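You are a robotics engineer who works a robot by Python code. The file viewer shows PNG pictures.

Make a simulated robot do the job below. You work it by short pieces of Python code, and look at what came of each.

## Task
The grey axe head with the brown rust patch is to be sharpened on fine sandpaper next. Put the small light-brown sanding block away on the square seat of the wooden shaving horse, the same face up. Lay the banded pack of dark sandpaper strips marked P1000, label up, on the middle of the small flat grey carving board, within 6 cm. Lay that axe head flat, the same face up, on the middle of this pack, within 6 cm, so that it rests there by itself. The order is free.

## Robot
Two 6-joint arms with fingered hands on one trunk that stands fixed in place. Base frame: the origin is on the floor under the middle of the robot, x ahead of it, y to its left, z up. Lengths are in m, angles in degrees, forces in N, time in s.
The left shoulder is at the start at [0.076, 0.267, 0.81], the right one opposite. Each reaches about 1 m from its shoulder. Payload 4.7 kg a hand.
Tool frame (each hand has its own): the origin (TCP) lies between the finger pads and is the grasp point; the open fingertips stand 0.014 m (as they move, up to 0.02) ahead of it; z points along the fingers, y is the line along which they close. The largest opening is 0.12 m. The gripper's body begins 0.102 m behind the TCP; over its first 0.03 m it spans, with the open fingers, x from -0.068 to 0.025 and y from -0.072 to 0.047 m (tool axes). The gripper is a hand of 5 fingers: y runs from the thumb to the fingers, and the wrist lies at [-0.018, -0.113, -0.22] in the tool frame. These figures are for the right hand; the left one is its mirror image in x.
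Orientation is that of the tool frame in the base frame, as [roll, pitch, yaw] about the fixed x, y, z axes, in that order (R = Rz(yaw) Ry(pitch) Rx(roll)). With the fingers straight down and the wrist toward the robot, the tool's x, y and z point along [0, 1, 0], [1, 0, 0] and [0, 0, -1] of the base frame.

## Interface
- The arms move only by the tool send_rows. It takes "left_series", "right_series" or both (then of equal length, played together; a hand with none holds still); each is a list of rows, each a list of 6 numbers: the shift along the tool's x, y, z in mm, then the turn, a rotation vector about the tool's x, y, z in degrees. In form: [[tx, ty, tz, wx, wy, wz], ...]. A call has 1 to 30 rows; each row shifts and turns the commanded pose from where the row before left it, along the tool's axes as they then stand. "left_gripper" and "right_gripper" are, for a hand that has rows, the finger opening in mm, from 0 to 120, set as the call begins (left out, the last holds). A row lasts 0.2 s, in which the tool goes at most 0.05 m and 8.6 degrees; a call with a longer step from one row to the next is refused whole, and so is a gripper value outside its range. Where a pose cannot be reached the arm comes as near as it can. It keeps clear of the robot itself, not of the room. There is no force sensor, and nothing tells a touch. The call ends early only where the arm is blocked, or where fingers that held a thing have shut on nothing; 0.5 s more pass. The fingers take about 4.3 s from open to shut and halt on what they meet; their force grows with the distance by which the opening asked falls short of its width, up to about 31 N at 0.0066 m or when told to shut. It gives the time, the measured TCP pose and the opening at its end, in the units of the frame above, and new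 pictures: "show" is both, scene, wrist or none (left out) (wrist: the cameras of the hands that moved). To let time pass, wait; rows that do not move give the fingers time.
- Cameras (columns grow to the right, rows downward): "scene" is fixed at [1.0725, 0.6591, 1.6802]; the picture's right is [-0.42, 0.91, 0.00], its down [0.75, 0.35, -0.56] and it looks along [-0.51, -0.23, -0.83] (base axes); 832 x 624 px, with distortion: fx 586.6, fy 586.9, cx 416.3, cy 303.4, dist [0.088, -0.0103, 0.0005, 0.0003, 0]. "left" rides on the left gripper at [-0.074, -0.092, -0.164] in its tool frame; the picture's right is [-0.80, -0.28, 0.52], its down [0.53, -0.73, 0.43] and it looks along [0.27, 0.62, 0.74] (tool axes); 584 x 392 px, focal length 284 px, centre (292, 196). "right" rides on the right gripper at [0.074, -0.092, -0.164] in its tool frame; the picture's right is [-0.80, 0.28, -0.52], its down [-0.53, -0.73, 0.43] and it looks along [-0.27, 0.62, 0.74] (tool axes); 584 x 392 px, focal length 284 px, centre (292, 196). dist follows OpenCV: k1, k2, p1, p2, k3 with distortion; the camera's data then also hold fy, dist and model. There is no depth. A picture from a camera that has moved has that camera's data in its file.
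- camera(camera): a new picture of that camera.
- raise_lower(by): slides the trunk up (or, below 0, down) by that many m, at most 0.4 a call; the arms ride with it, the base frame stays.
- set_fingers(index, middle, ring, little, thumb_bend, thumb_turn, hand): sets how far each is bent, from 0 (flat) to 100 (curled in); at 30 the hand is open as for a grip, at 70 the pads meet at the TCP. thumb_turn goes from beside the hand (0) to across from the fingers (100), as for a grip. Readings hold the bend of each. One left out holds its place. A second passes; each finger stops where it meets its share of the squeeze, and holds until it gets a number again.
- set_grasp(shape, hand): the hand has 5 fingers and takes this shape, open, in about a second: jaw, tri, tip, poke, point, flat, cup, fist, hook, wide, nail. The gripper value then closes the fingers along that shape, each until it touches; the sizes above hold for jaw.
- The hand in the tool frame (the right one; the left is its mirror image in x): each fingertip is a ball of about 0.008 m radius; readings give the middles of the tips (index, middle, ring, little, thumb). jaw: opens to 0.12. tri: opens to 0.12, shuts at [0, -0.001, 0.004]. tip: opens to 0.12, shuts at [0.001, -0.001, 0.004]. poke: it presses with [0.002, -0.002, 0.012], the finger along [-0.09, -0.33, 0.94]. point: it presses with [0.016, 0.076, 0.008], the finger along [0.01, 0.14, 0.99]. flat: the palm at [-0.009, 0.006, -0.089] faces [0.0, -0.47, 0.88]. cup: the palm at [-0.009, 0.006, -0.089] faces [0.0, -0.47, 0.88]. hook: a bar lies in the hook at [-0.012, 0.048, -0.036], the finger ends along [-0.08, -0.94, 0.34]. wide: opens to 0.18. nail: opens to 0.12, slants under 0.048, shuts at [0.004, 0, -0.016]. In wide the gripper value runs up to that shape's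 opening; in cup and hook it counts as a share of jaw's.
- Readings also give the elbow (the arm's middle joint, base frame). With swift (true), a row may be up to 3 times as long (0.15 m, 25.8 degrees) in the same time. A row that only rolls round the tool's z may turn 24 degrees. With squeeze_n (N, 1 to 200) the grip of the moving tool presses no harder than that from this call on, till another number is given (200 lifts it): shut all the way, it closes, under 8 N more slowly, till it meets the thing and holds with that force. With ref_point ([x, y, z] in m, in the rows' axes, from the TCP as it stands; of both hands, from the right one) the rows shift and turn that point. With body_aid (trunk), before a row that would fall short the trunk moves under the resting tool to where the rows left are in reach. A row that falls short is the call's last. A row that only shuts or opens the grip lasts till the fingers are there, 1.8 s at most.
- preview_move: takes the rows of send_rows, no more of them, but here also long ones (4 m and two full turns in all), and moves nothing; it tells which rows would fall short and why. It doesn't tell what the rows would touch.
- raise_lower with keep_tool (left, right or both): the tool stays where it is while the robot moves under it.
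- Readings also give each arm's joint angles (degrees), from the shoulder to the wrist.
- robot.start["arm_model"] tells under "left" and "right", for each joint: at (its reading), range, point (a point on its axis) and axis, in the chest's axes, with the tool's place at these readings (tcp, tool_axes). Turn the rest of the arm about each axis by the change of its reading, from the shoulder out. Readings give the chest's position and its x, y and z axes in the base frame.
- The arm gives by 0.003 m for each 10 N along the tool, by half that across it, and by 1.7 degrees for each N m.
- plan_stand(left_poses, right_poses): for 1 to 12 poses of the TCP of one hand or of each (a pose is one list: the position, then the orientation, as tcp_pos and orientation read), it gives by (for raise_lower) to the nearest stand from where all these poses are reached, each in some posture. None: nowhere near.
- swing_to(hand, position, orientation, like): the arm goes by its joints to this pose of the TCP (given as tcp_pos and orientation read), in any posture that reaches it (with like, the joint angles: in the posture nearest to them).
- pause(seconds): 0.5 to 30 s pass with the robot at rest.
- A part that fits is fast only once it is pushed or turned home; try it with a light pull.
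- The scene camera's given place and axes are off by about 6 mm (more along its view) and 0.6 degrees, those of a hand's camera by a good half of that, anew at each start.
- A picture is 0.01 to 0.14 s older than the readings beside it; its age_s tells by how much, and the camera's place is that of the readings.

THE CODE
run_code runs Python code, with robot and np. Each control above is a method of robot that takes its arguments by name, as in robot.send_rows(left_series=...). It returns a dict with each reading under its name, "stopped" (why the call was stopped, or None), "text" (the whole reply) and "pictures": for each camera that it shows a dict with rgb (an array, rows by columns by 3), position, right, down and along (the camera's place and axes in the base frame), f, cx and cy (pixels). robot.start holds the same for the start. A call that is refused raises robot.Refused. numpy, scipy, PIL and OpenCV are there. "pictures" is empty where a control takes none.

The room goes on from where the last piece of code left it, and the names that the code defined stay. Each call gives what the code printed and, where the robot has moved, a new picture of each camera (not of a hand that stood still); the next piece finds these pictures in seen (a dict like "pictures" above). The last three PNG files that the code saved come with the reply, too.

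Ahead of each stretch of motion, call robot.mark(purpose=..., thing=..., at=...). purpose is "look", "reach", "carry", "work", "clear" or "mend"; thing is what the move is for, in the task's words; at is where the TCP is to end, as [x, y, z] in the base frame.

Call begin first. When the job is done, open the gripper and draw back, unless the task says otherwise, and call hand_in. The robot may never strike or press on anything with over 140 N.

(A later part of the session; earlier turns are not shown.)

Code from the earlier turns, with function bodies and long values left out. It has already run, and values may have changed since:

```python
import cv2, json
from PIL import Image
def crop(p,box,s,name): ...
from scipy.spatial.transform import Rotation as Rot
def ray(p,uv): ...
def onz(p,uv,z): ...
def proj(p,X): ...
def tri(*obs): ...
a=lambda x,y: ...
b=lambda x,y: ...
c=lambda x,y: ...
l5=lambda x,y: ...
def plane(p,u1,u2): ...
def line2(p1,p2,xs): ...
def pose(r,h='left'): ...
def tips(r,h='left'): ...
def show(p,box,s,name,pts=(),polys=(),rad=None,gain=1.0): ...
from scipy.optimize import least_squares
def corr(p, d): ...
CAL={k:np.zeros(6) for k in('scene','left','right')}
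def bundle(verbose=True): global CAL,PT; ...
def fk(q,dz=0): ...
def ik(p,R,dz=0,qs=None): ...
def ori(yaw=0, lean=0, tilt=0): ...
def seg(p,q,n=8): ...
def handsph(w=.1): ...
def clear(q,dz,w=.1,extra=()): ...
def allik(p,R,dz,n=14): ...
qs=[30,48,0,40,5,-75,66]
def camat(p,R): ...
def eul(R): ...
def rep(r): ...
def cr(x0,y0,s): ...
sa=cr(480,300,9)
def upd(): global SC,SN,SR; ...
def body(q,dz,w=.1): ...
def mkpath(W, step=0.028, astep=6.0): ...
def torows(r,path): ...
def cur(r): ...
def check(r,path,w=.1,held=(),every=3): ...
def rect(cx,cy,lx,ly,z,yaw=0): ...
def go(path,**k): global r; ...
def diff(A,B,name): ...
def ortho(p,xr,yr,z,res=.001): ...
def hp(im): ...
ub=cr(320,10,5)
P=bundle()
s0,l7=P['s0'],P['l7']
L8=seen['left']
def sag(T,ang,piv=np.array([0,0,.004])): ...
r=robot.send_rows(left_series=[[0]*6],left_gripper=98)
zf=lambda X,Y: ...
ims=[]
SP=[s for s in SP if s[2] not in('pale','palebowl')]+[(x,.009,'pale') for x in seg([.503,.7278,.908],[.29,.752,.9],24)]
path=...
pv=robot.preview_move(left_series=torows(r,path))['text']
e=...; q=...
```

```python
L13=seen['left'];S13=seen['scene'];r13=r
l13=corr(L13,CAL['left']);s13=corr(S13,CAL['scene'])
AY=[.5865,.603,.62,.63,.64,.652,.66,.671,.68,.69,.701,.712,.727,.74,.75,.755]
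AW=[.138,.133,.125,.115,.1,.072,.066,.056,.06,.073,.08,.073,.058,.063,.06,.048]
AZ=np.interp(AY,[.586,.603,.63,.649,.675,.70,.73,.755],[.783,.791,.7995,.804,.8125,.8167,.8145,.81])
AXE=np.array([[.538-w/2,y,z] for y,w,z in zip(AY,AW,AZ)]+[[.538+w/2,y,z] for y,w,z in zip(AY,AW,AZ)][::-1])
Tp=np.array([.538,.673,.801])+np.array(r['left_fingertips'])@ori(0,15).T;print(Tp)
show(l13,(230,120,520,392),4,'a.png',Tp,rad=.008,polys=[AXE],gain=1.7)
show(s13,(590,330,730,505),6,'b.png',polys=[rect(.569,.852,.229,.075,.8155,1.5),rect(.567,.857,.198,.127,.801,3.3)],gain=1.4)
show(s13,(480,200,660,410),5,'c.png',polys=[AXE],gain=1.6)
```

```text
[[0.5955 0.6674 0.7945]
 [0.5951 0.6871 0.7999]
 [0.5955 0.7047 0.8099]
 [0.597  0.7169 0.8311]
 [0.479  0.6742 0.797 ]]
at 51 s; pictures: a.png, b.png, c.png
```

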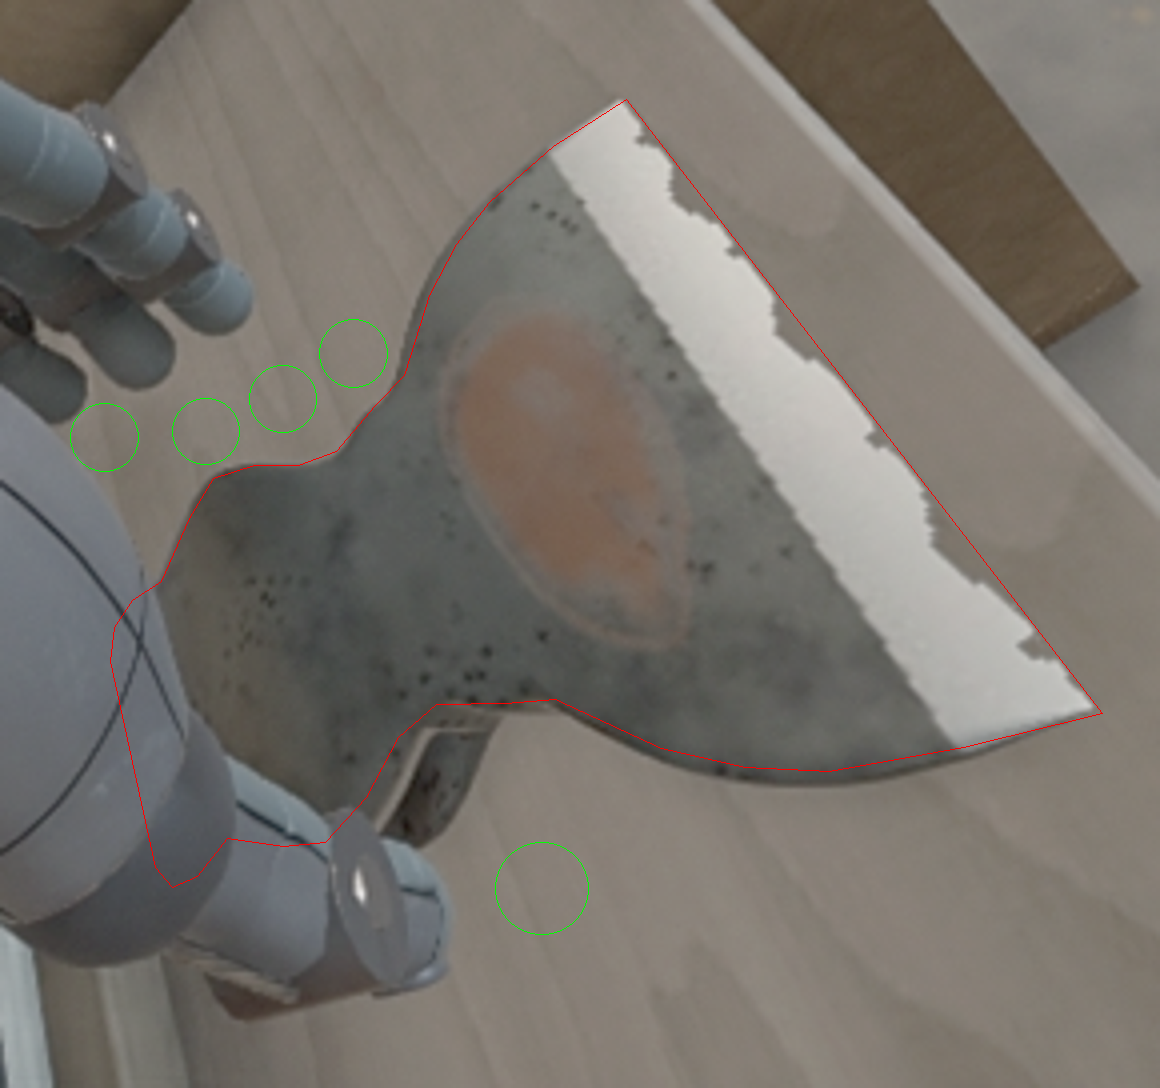

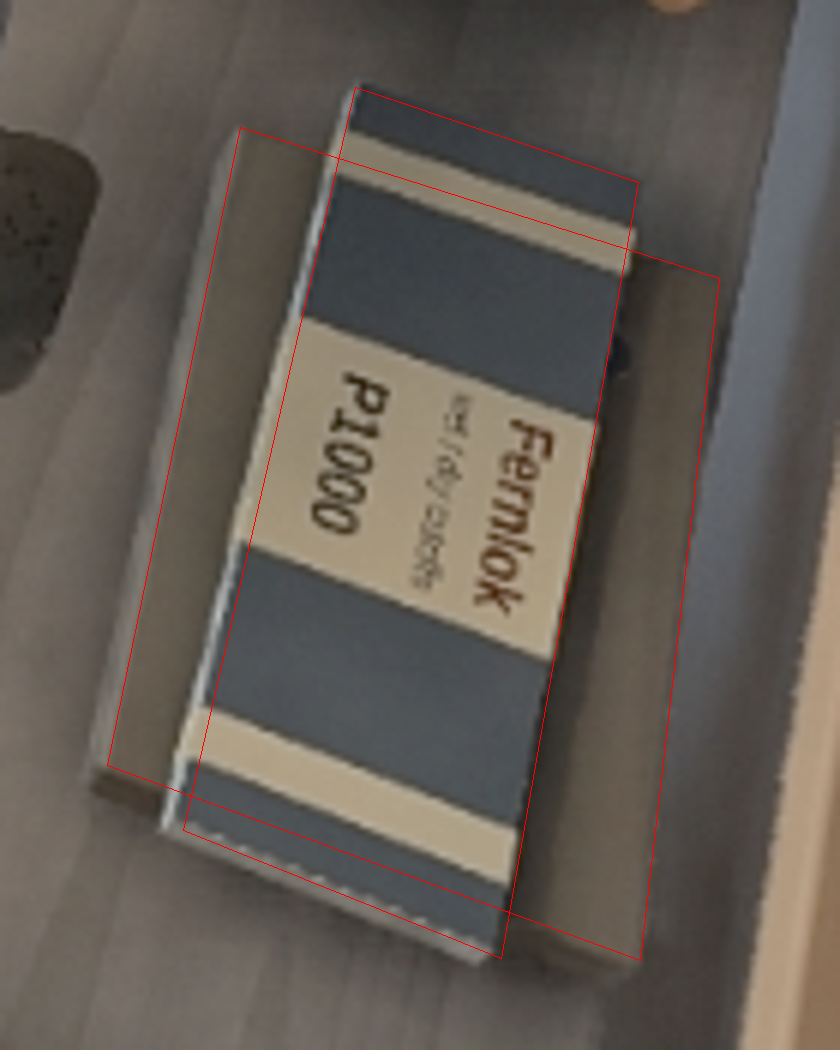

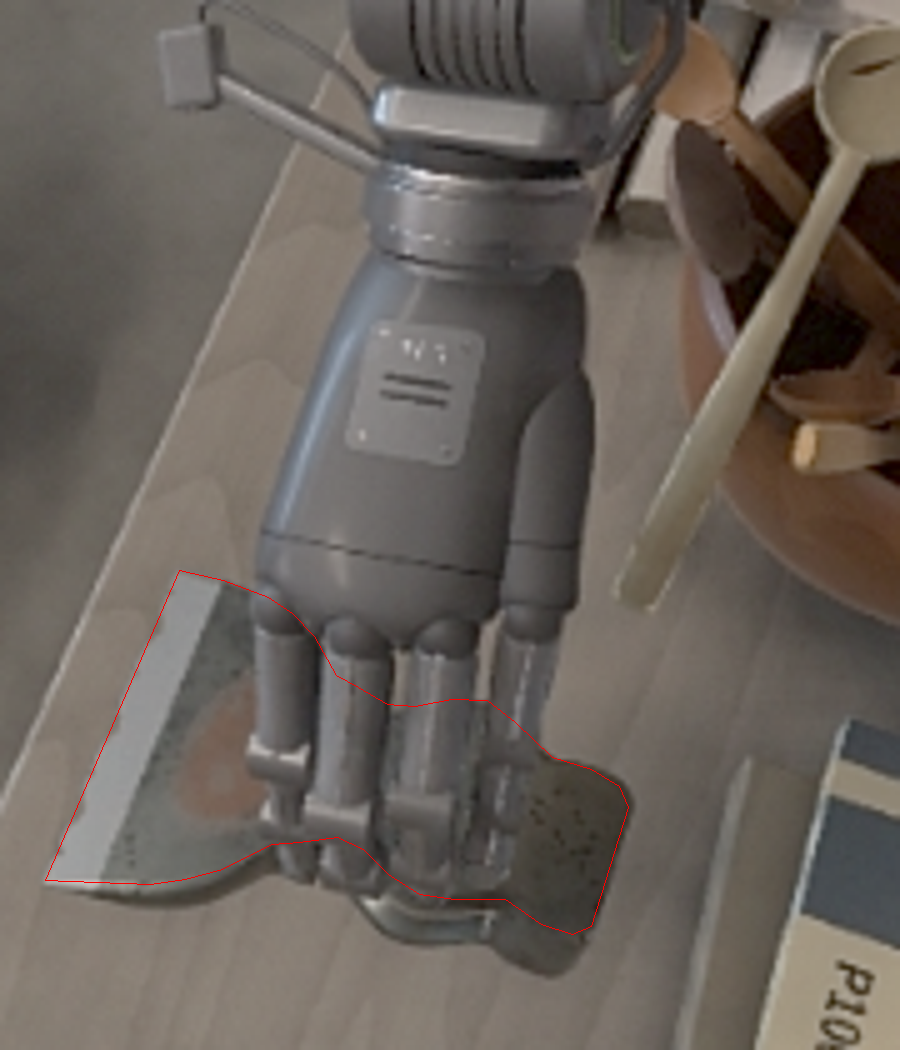

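```python
path=mkpath([cur(r),[.538,.6715,.82,0,15,0],[.538,.672,.7985,0,15,0]],step=.013)
go(path,left_gripper=96)
if r['stopped'] is None:
    r=robot.send_rows(left_series=[[0]*6]*4,left_gripper=35,squeeze_n=200);rep(r)
```

```text
t 53.7 stopped None | tcp [0.5389, 0.6731, 0.7968] [180.0, -14.9, 89.8] w 0.0976 
 q [-0.8, 51.8, 0.0, 89.7, 37.0, -51.8, -0.4] elbow [0.0932, 0.6019, 1.0439] chest [0.0049, 0.0036, 1.3087] 
 bend [38.0, 38.0, 38.0, 38.0, 37.0, 98.0] 
 tips [[-0.0068, 0.0558, 0.0043], [0.0132, 0.0559, 0.0043], [0.0329, 0.0571, 0.0001], [0.0502, 0.059, -0.0177], [0.0004, -0.0574, 0.0033]]
 cur [ 0.5389  0.6731  0.7968 -0.2    14.9     0.    ]
t 55.6 stopped None | tcp [0.5407, 0.6719, 0.7983] [179.9, -14.9, 89.4] w 0.0541 
 q [-0.8, 51.9, 0.0, 89.7, 37.3, -51.4, -0.9] elbow [0.0982, 0.6002, 1.0446] chest [0.0051, 0.0035, 1.3087] 
 bend [51.0, 49.0, 44.0, 55.0, 55.0, 100.0] 
 tips [[-0.0071, 0.0381, 0.0047], [0.0124, 0.0395, 0.0044], [0.0328, 0.0474, 0.0002], [0.0504, 0.0336, -0.0133], [-0.0001, -0.0367, 0.0036]]
at 56 s; pictures: scene, left
```

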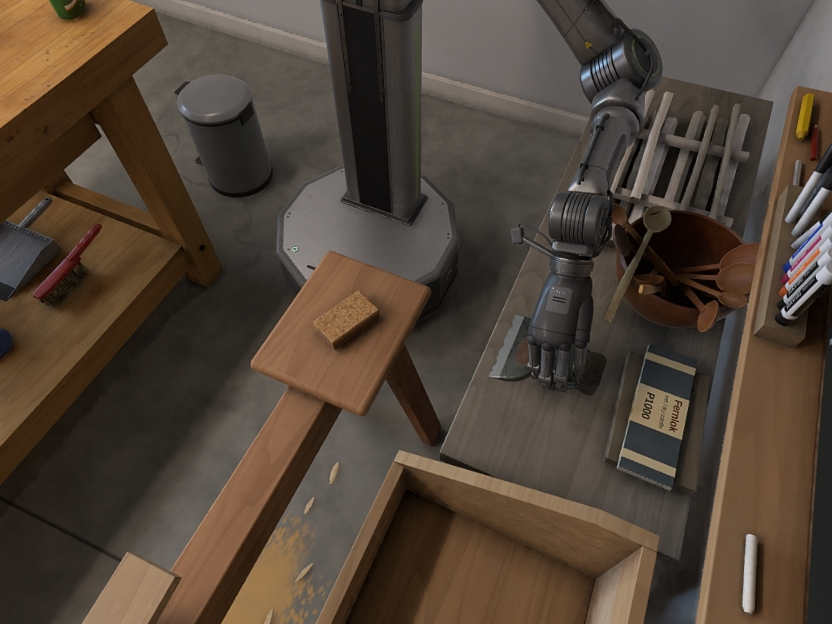

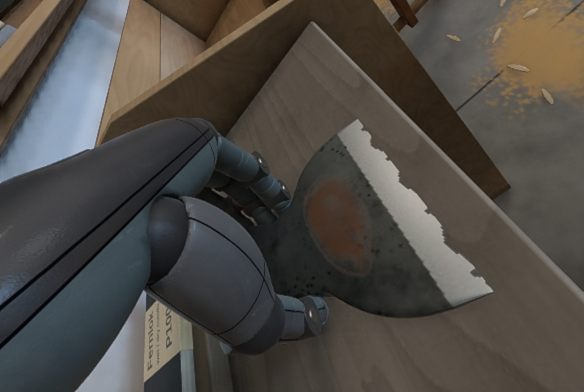

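```python
L14=seen['left'];S14=seen['scene'];r14=r
robot.mark(purpose='carry',thing='grey axe head with the brown rust patch',at=[.569,.853,.833])
path=mkpath([cur(r),[.541,.671,.818,0,15,0],[.552,.666,.848,4,15,0]],step=.011)
go(path)
```

```text
t 57.4 stopped None | tcp [0.5499, 0.667, 0.8455] [179.8, -14.8, 94.3] w 0.0517 
 q [0.8, 55.0, 0.0, 95.6, 34.7, -59.3, 9.2] elbow [0.1093, 0.6175, 1.0644] chest [0.0061, 0.0051, 1.3089] 
 bend [51.0, 50.0, 46.0, 55.0, 55.0, 99.0] 
 tips [[-0.0077, 0.0375, 0.0043], [0.0125, 0.0374, 0.0054], [0.033, 0.0451, 0.0009], [0.0504, 0.0336, -0.0133], [-0.0021, -0.0365, 0.0037]]
 cur [ 0.5499  0.667   0.8455  4.3    14.8     0.2   ]
at 57 s; pictures: scene, left
```

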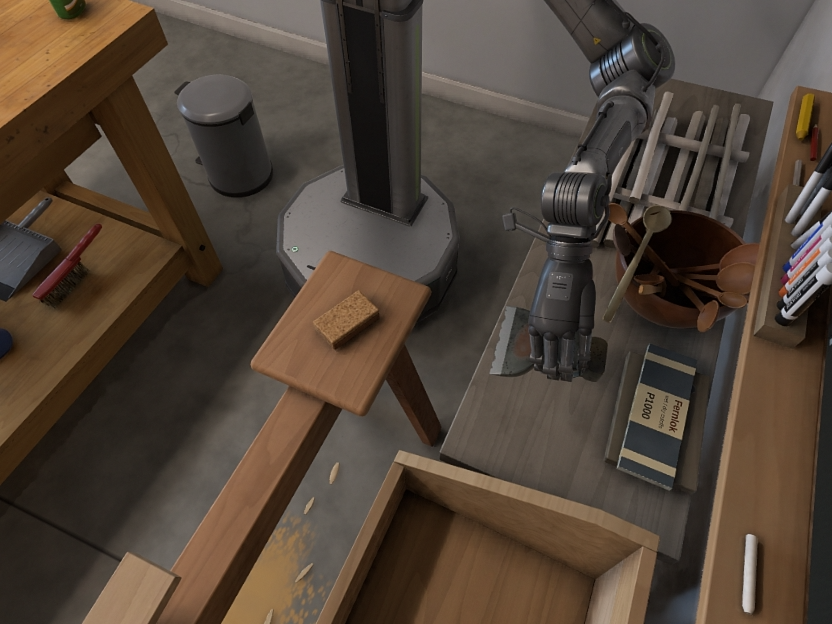

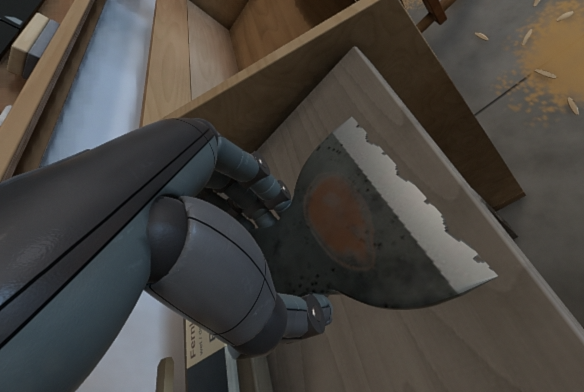

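```python
L15=seen['left'];S15=seen['scene'];r15=r
l14=corr(L14,CAL['left'])
ZP=lambda y:np.interp(y,[.586,.603,.63,.649,.675,.70,.73,.755],[.783,.791,.7992,.804,.8125,.8167,.8145,.81])
def onaxe(p,u):
    z=.8
    for _ in range(20): X=onz(p,u,z);z=ZP(X[1])
    return X
show(l14,(260,100,520,330),5,'a.png',gain=1.8)
show(L15,(260,100,520,330),5,'b.png',gain=1.8)
show(S15,(480,290,620,400),8,'c.png',gain=1.8)
```

```text
at 57 s; pictures: a.png, b.png, c.png
```

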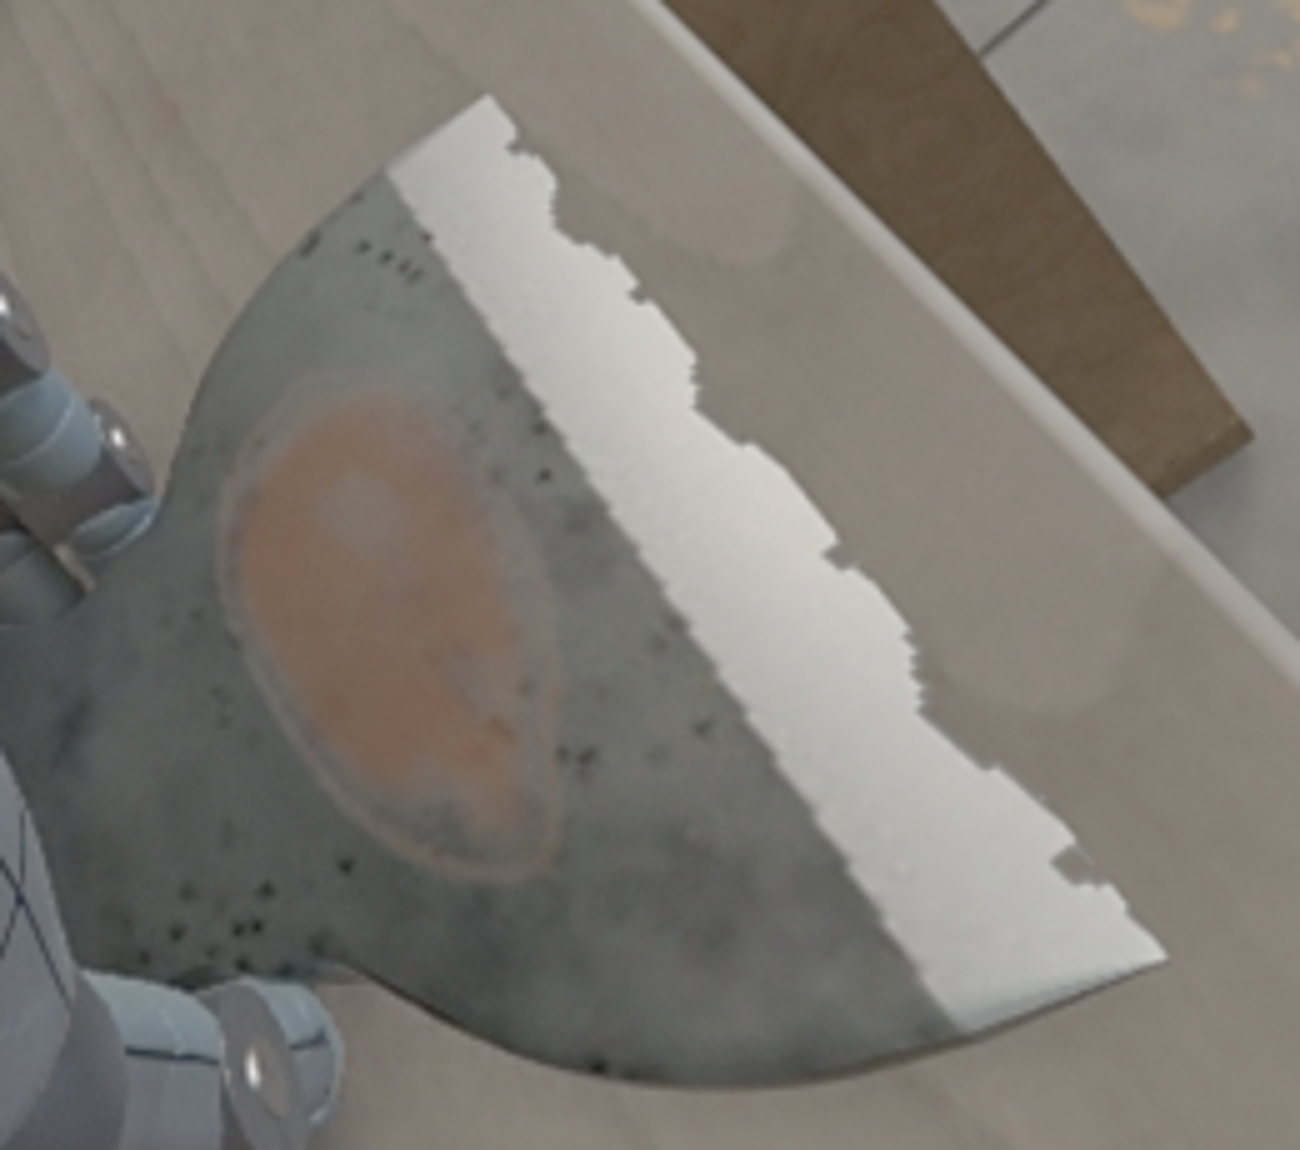

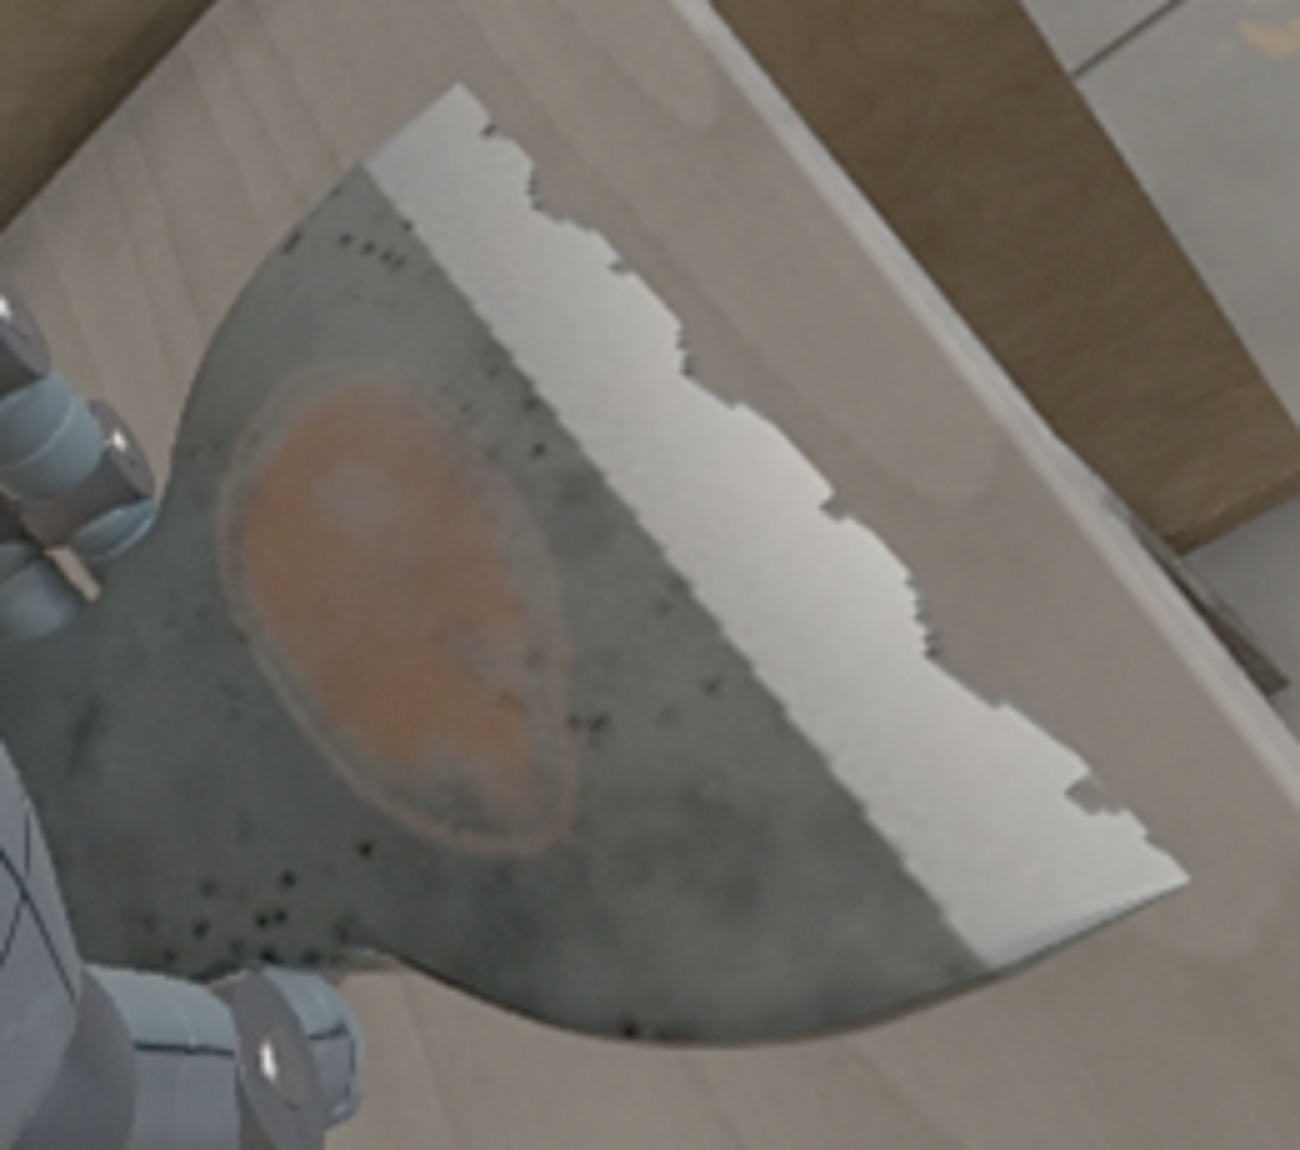

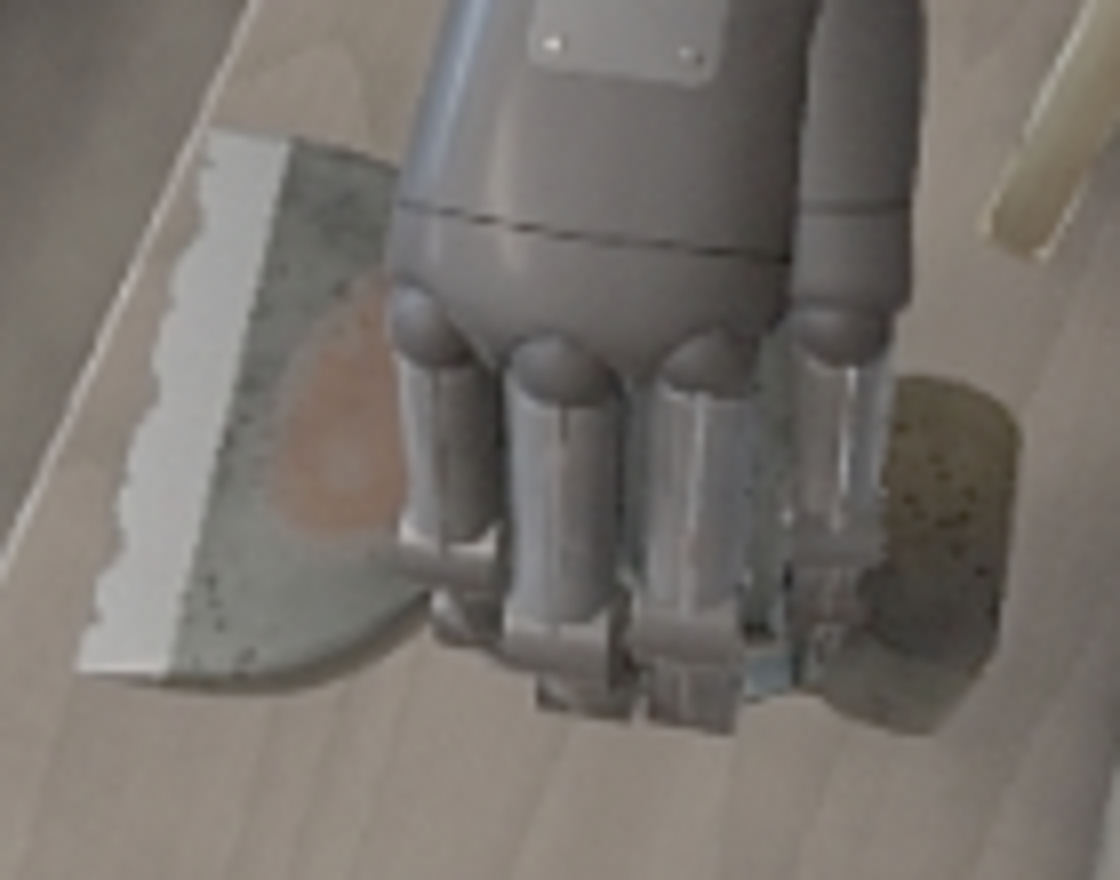

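```python
ux=cr(260,100,5)
UA=[(490,95),(386,172),(1168,958),(965,1030),(363,248),(545,476),(346,866),(267,889),(176,934),(598,1065),(701,728),(308,243),(75,722),(357,505)]
UB=[(460,84),(362,166),(1190,879),(984,965),(345,240),(540,450),(365,849),(289,879),(200,929),(631,1028),(712,686),(291,243),(88,720),(352,495)]
XA=np.array([onaxe(l14,ux(*u)) for u in UA]);print(XA[:4])
O0=np.array([.538,.672,.7815])   # neck, on the resting plane
def fitaxe(cam,U,x0):
    f=lambda x:(proj(cam,(XA-O0)@Rot.from_euler('xyz',x[3:],degrees=True).as_matrix().T+x[:3])-U).ravel()
    s=least_squares(f,x0,loss='soft_l1',x_scale=[.01]*3+[1]*3);return s.x,np.abs(s.fun).mean()
l15=corr(L15,CAL['left']);U15=np.array([ux(*u) for u in UB])
x,e=fitaxe(l15,U15,[.55,.667,.83,0,0,4]);print(x,e)
def target(r,x,pos,yaw):
    p,R=pose(r);Ra=Rot.from_euler('xyz',x[3:],degrees=True).as_matrix()
    D=Rot.from_euler('z',yaw,degrees=True).as_matrix()@Ra.T
    return cur({'left_tcp_pos':np.array(pos)+D@(p-x[:3]),'left_orientation':eul(D@R)})
tg=target(r,x,[.568,.852,.8155],91.5);print(np.round(tg,4))
held=[((-.08,y,.04),.006) for y in(-.069,.069)]+[((.08,y,-.02),.016) for y in(-.02,.02)]
path=mkpath([cur(r),[.585,.672,.866,28,15,0],[.605,.73,.872,62,tg[4],tg[5]],[.59,.81,.868,82,tg[4],tg[5]],[tg[0],tg[1],.858,*tg[3:],.8]],step=.022,astep=5.5)
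check(r,path,.056,held,every=2)
pv=robot.preview_move(left_series=torows(r,np.vstack([path,tg])))['text'];print(pv)
```

```text
[[0.6073 0.5851 0.783 ]
 [0.6037 0.6023 0.7907]
 [0.47   0.5848 0.783 ]
 [0.4712 0.6013 0.7902]]
[ 0.5483  0.6639  0.8288 -1.7487 -0.5487  7.9867] 0.2878142838107515
[ 0.5656  0.8542  0.8322 87.636  16.5088 -0.4881]
0 [ 0.553  0.667  0.847  6.045 14.801  0.189] [  2.  54.   0.  94.  34. -60.  10.] 0.0 [(0.007, 'held', 'pale'), (0.044, 'palm', 'orange')]
2 [ 0.568  0.668  0.857 14.766 14.847  0.125] [  6.  52.   0.  93.  27. -67.  18.] 0.0 [(0.005, 'held', 'pale'), (0.053, 'palm', 'orange')]
4 [ 0.582  0.671  0.865 25.228 14.963  0.028] [ 10.  49.   0.  91.  20. -74.  26.] 0.0 [(0.006, 'held', 'pale'), (0.065, 'palm', 'orange')]
6 [ 0.592  0.678  0.868 35.698 15.259 -0.112] [ 14.  47.   0.  88.  14. -81.  33.] 0.0 [(0.006, 'held', 'pale'), (0.071, 'palm', 'orange')]
8 [ 0.599  0.694  0.871 46.181 15.884 -0.31 ] [ 19.  45.   0.  82.   9. -85.  38.] 0.0 [(0.006, 'held', 'pale'), (0.069, 'held', 'chest2')]
10 [ 0.604  0.717  0.872 56.626 16.416 -0.463] [ 23.  45.   0.  74.   5. -88.  44.] 0.0 [(0.009, 'held', 'pale'), (0.067, 'held', 'chest2')]
12 [ 0.604  0.746  0.872 67.424 16.509 -0.488] [ 28.  45.   0.  65.   3. -89.  50.] 0.0 [(0.014, 'held', 'pale'), (0.062, 'palm', 'orange')]
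14 [ 0.595  0.792  0.869 78.572 16.509 -0.488] [ 33.  47.   0.  50.   1. -87.  55.] 0.0 [(0.036, 'held', 'pale'), (0.037, 'held', 'E')]
16 [ 0.583  0.827  0.866 84.692 16.509 -0.488] [ 38.  48.   0.  38.   0. -82.  57.] 0.0 [(0.018, 'held', 'E'), (0.03, 'palm', 'shelf')]
18 [ 0.569  0.85   0.859 87.436 16.509 -0.488] [ 40.  49.   0.  30.   0. -78.  58.] 0.0 [(0.011, 'held', 'E'), (0.026, 'palm', 'shelf')]
19 [ 0.566  0.854  0.858 87.636 16.509 -0.488] [ 40.  49.   0.  29.   0. -77.  58.] 0.0 [(0.009, 'held', 'E'), (0.025, 'palm', 'shelf')]
n 20 max 23.701850868422067 5.906407665593753
every row is in reach
left fingertips at the last pose, as now bent (base frame): [[0.572, 0.891, 0.827], [0.553, 0.892, 0.833], [0.535, 0.9, 0.843], [0.522, 0.889, 0.862], [0.565, 0.817, 0.83]]
at 57 s; pictures: scene
```

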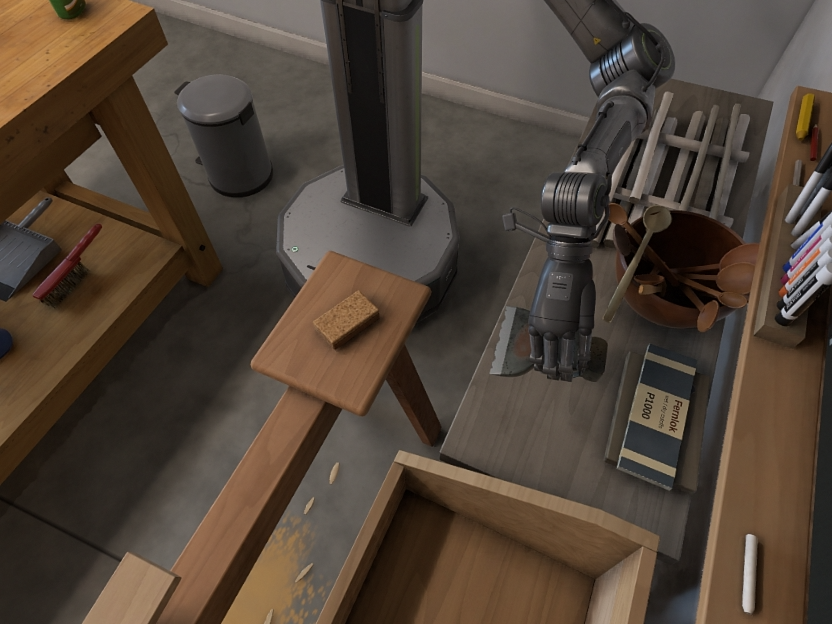

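```python
p_,R_=pose(r);Ra=Rot.from_euler('xyz',x[3:],degrees=True).as_matrix()
held=[(h,.002) for h in (((AXE[::2]-O0)@Ra.T+x[:3])-p_)@R_]
path=mkpath([cur(r),[.587,.672,.858,28,15.5,0],[.608,.73,.862,62,tg[4],tg[5]],[.592,.81,.86,82,tg[4],tg[5]],[tg[0]+.002,tg[1]-.001,.852,*tg[3:],.8]],step=.022,astep=5.5)
check(r,path,.056,held,every=2)
pv=robot.preview_move(left_series=torows(r,path))['text'];print(pv)
if pv.startswith('every row'):
    go(path)
```

```text
0 [ 0.553  0.667  0.847  6.037 14.851  0.189] [  2.  54.   0.  94.  34. -60.  10.] 0.0 [(0.039, 'held', 'pale'), (0.044, 'palm', 'orange')]
2 [ 0.569  0.668  0.852 14.72  15.107  0.125] [  6.  51.   0.  93.  26. -66.  17.] 0.0 [(0.036, 'held', 'pale'), (0.054, 'palm', 'orange')]
4 [ 0.584  0.671  0.857 25.139 15.415  0.029] [ 11.  48.   0.  90.  19. -74.  25.] 0.0 [(0.032, 'held', 'pale'), (0.067, 'palm', 'orange')]
6 [ 0.594  0.678  0.859 35.572 15.763 -0.109] [ 15.  46.   0.  87.  13. -80.  32.] 0.0 [(0.032, 'held', 'pale'), (0.074, 'palm', 'orange')]
8 [ 0.602  0.694  0.861 46.024 16.166 -0.307] [ 19.  44.   0.  81.   8. -84.  38.] 0.0 [(0.031, 'held', 'pale'), (0.07, 'held', 'chest2')]
10 [ 0.607  0.716  0.862 56.437 16.458 -0.461] [ 24.  44.   0.  73.   4. -87.  44.] 0.0 [(0.029, 'held', 'pale'), (0.067, 'held', 'chest2')]
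12 [ 0.607  0.745  0.862 67.151 16.509 -0.488] [ 28.  44.   0.  63.   2. -88.  50.] 0.0 [(0.031, 'held', 'pale'), (0.065, 'palm', 'orange')]
14 [ 0.598  0.79   0.861 78.289 16.509 -0.488] [ 34.  46.   0.  49.   1. -85.  55.] 0.0 [(0.045, 'held', 'pale'), (0.054, 'palm', 'orange')]
16 [ 0.585  0.826  0.858 84.571 16.509 -0.488] [ 38.  47.   0.  36.  -0. -81.  57.] 0.0 [(0.037, 'palm', 'shelf'), (0.05, 'held', 'E')]
18 [ 0.571  0.849  0.853 87.409 16.509 -0.488] [ 41.  48.   0.  27.  -1. -76.  58.] 0.0 [(0.032, 'palm', 'shelf'), (0.047, 'held', 'E')]
19 [ 0.568  0.853  0.852 87.636 16.509 -0.488] [ 41.  49.   0.  26.  -1. -75.  58.] 0.0 [(0.032, 'palm', 'shelf'), (0.045, 'palm', 'E')]
n 20 max 23.670981375685407 5.869007528994812
every row is in reach
left fingertips at the last pose, as now bent (base frame): [[0.574, 0.89, 0.847], [0.555, 0.891, 0.853], [0.537, 0.899, 0.863], [0.524, 0.889, 0.882], [0.567, 0.816, 0.85]]
t 62.0 stopped None | tcp [0.5712, 0.8549, 0.8511] [-179.5, -16.8, 178.0] w 0.0507 
 q [39.3, 49.0, 0.0, 30.9, 0.3, -78.5, 58.3] elbow [0.3409, 0.5557, 1.1309] chest [0.0073, 0.0058, 1.3085] 
 bend [51.0, 50.0, 46.0, 55.0, 55.0, 100.0] 
 tips [[-0.0077, 0.0375, 0.0043], [0.0123, 0.0379, 0.0041], [0.0315, 0.0458, -0.0004], [0.0504, 0.0336, -0.0133], [0.0, -0.0374, 0.0037]]
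 cur [ 0.5712  0.8549  0.8511 88.     16.8    -0.5   ]
at 62 s; pictures: scene, left
```

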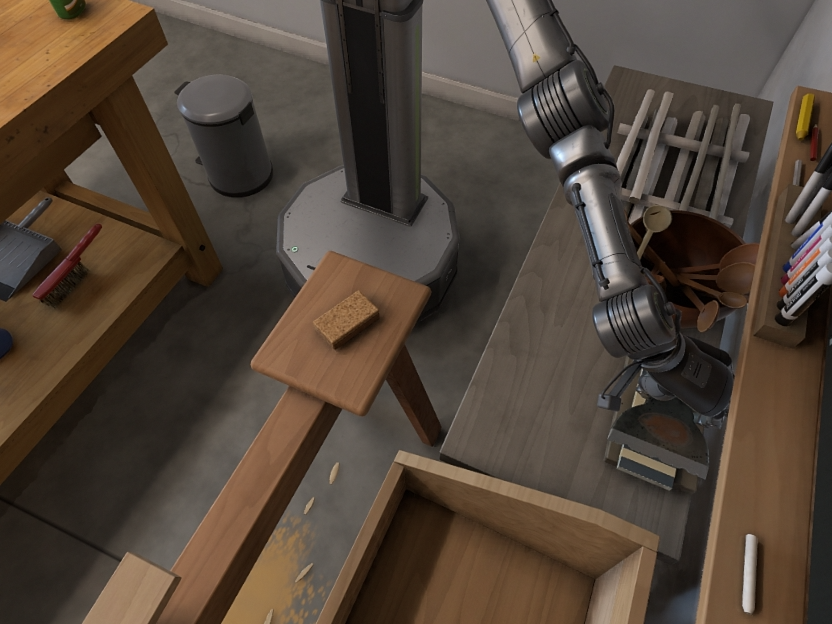

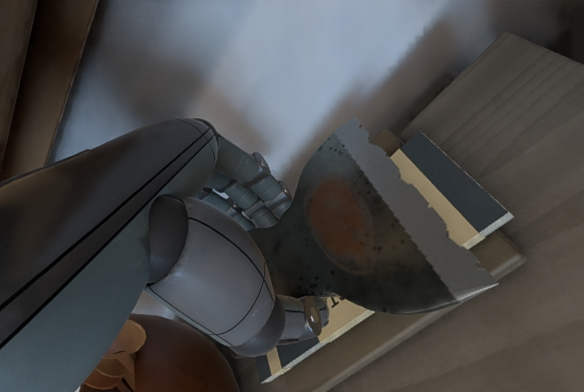

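```python
L16=seen['left'];S16=seen['scene'];r16=r
l16=corr(L16,CAL['left']);s16=corr(S16,CAL['scene'])
show(L16,(260,100,520,330),5,'a.png',gain=2)
show(l16,(230,100,540,392),4,'b.png',polys=[rect(.569,.852,.229,.075,.8155,1.5)],gain=1.6)
show(S16,(590,350,740,500),7,'c.png',gain=1.8)
```

```text
at 62 s; pictures: a.png, b.png, c.png
```

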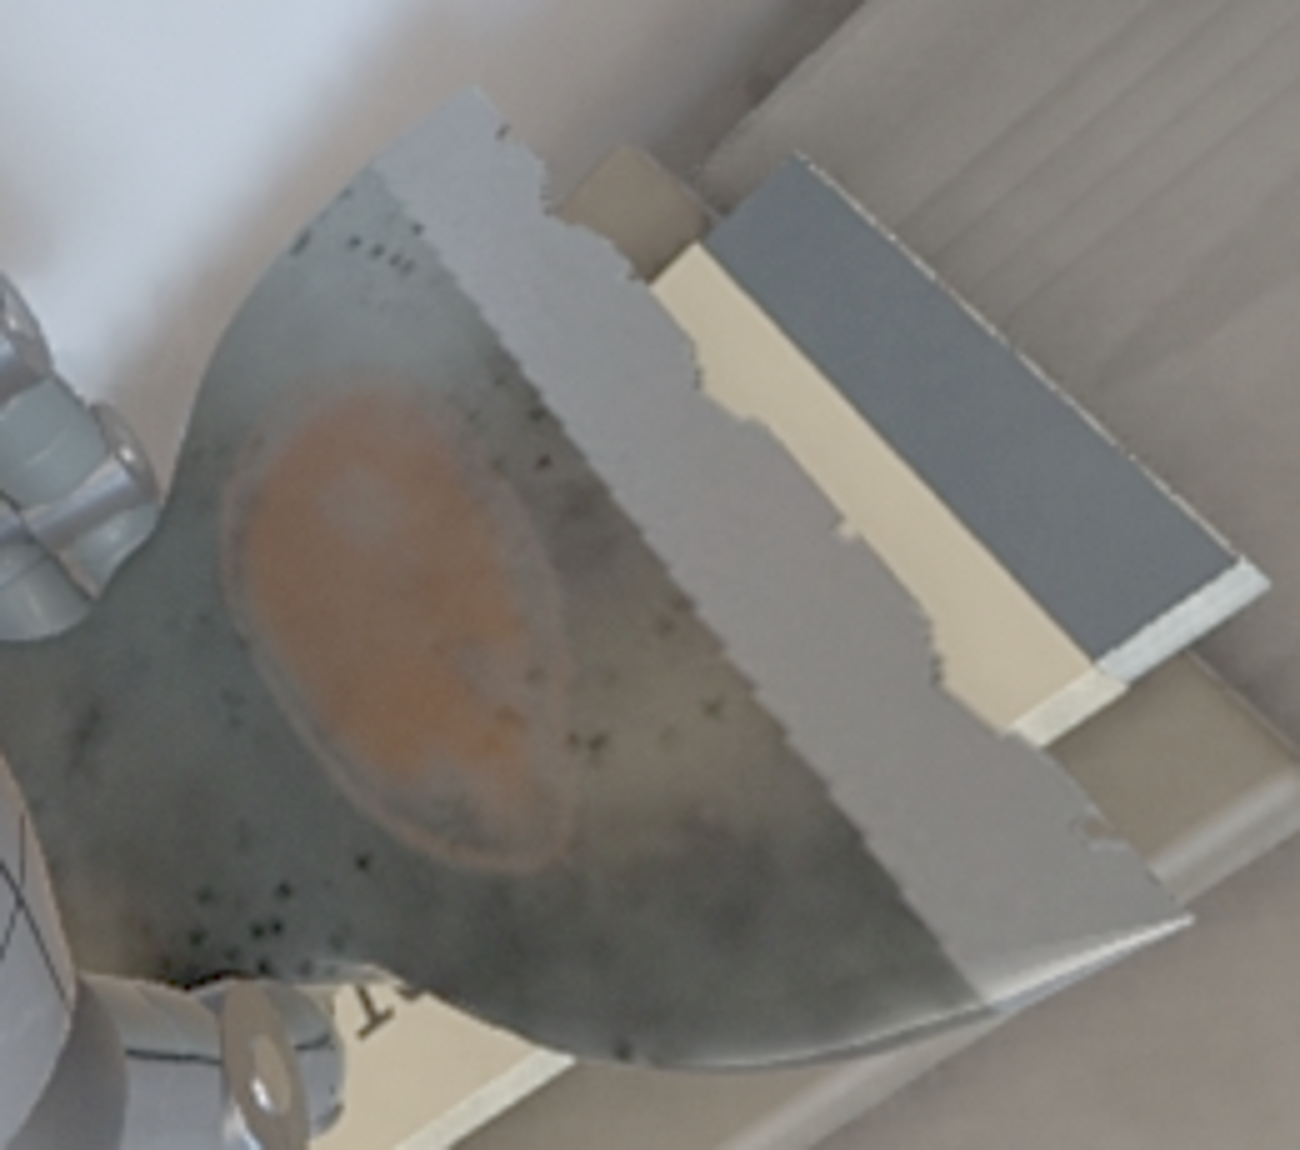

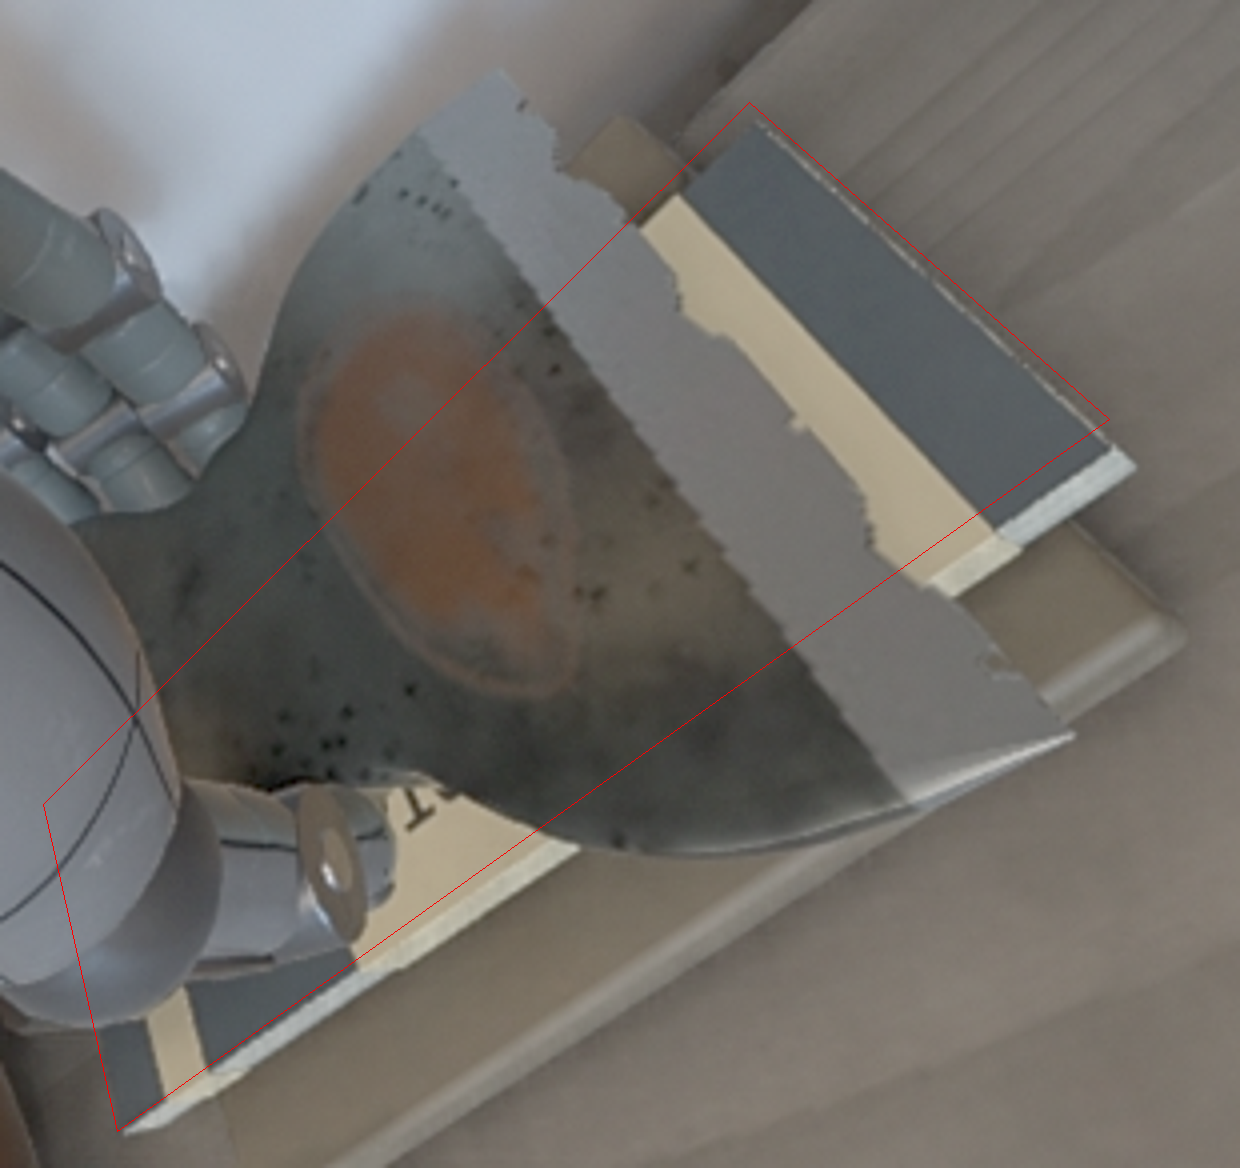

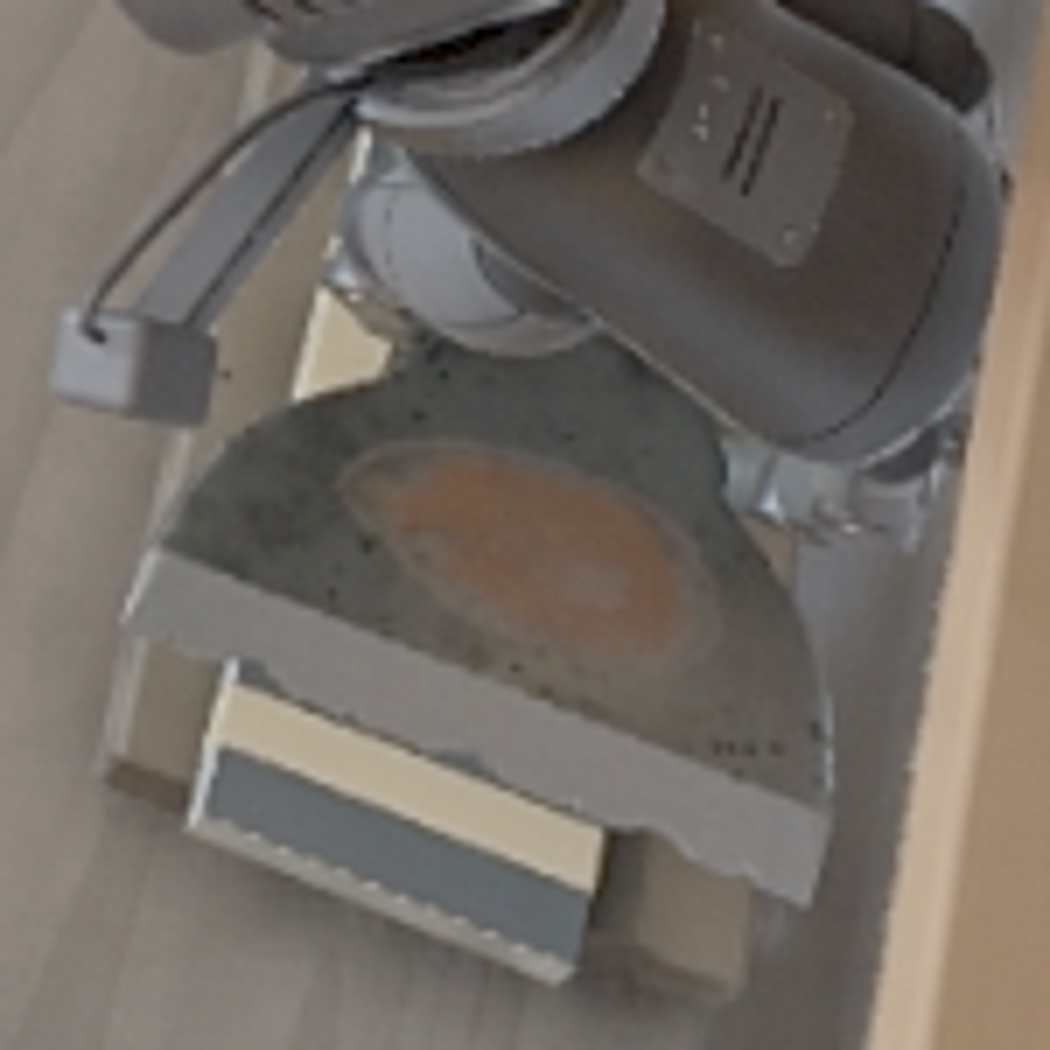

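```python
UC=[(476,85),(370,166),(1194,917),(984,1000),(355,242),(544,462),(362,863),(285,890),(196,937),(623,1050),(714,708),(301,243),(85,725),(357,500)]
x16,e=fitaxe(l16,np.array([ux(*u) for u in UC]),[.57,.853,.834,0,0,90]);print(x16,e)
ub16=cr(230,100,4);sc7=cr(590,350,7);s6c=cr(590,330,6)
obs=[(l16,2,ux(793,155)),(l16,1,ux(1240,560)),(l16,0,ub16(122,1130)),(s13,0,s6c(358,84)),(s13,3,s6c(638,182)),(s13,1,s6c(178,822)),(s13,2,s6c(497,950))]
f=lambda v:np.concatenate([proj(c_,rect(v[0],v[1],.228,.074,v[2],v[3])[i])[0]-u for c_,i,u in obs])
s=least_squares(f,[.569,.852,.8155,1.5],x_scale=[.01,.01,.01,1]);print(s.x,s.fun.round(1));PK=s.x
print('blade corners',tri((s16,sc7(808,908)),(l16,ux(476,85))),tri((s16,sc7(122,622)),(l16,ux(1194,917))))
print(((XA-O0)@Rot.from_euler('xyz',x16[3:],degrees=True).as_matrix().T+x16[:3])[[0,2]])
tg=target(r,x16,[PK[0],PK[1],PK[2]],90+PK[3]);print(np.round(tg,4))
path=mkpath([cur(r),tg],step=.008)
check(r,path,.056,held,every=2)
print(robot.preview_move(left_series=torows(r,path))['text'])
```

```text
[ 0.572   0.8539  0.8333  0.1324  0.0309 90.4213] 0.28359711610652993
[0.5676 0.8507 0.8138 0.8936] [ 0.8 -0.1 -1.1 -0.7 -0.6  0.1 -0.3  0.6 -0.6  0.2 -0.5 -0.2 -1.6 -0.2]
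blade corners (array([0.6579, 0.9245, 0.834 ]), [0.0004, 0.0004]) (array([0.6612, 0.7853, 0.8427]), [0.0, 0.0])
[[0.6583 0.9238 0.8345]
 [0.6596 0.7865 0.8346]]
[ 0.5667  0.8517  0.8316 88.4833 16.6691 -0.4619]
0 [ 0.571  0.855  0.849 88.054 16.785 -0.496] [ 45.  48.   0.  18.  -3. -71.  58.] 0.0 [(0.034, 'palm', 'shelf'), (0.045, 'cuff', 'shelf')]
2 [ 0.568  0.853  0.838 88.322 16.713 -0.475] [ 46.  47.   0.  16.  -3. -69.  59.] 0.0 [(0.045, 'palm', 'E'), (0.045, 'palm', 'shelf')]
4 [ 0.567  0.852  0.832 88.483 16.669 -0.462] [ 46.  47.   0.  13.  -4. -67.  59.] 0.0 [(0.043, 'palm', 'E'), (0.052, 'palm', 'shelf')]
n 5 max 6.752120416275002 0.16384878702694936
every row is in reach
left fingertips at the last pose, as now bent (base frame): [[0.569, 0.887, 0.827], [0.551, 0.888, 0.833], [0.533, 0.897, 0.843], [0.519, 0.885, 0.862], [0.561, 0.813, 0.831]]
at 62 s; pictures: scene
```

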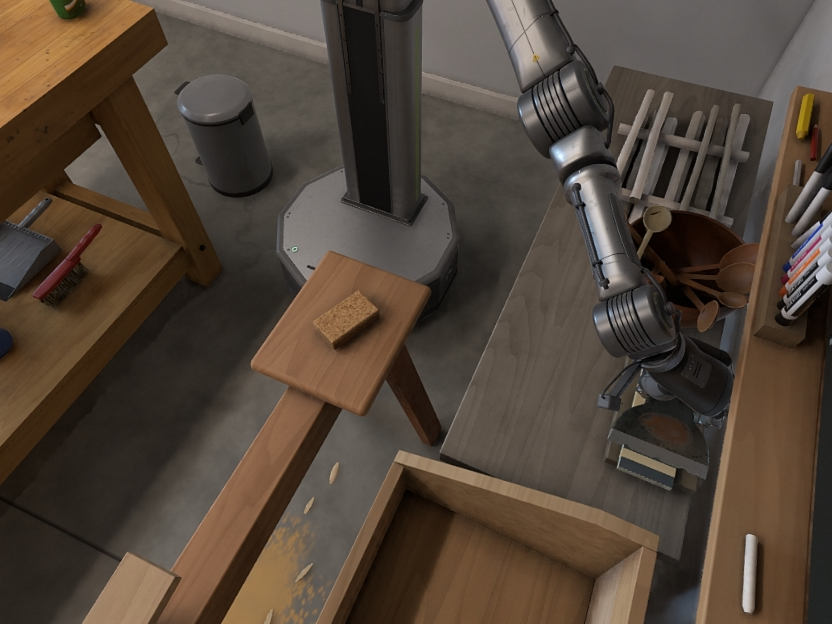

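```python
tg2=[.566,.8515,.831,88.0,16.6,-.46]
path=mkpath([cur(r),[.5665,.852,.84,*tg2[3:]],tg2],step=.006)
go(path)
```

```text
t 63.5 stopped None | tcp [0.5657, 0.8515, 0.8322] [-179.4, -16.8, 177.9] w 0.0508 
 q [38.1, 48.1, 0.0, 30.8, 0.1, -77.3, 59.4] elbow [0.3344, 0.5534, 1.119] chest [0.0071, 0.0059, 1.3085] 
 bend [51.0, 50.0, 46.0, 55.0, 55.0, 100.0] 
 tips [[-0.0077, 0.0375, 0.0043], [0.0127, 0.0378, 0.0048], [0.0322, 0.0453, 0.0006], [0.0504, 0.0336, -0.0133], [0.0, -0.0374, 0.0037]]
 cur [ 0.5657  0.8515  0.8322 87.9    16.8    -0.6   ]
at 64 s; pictures: scene, left
```

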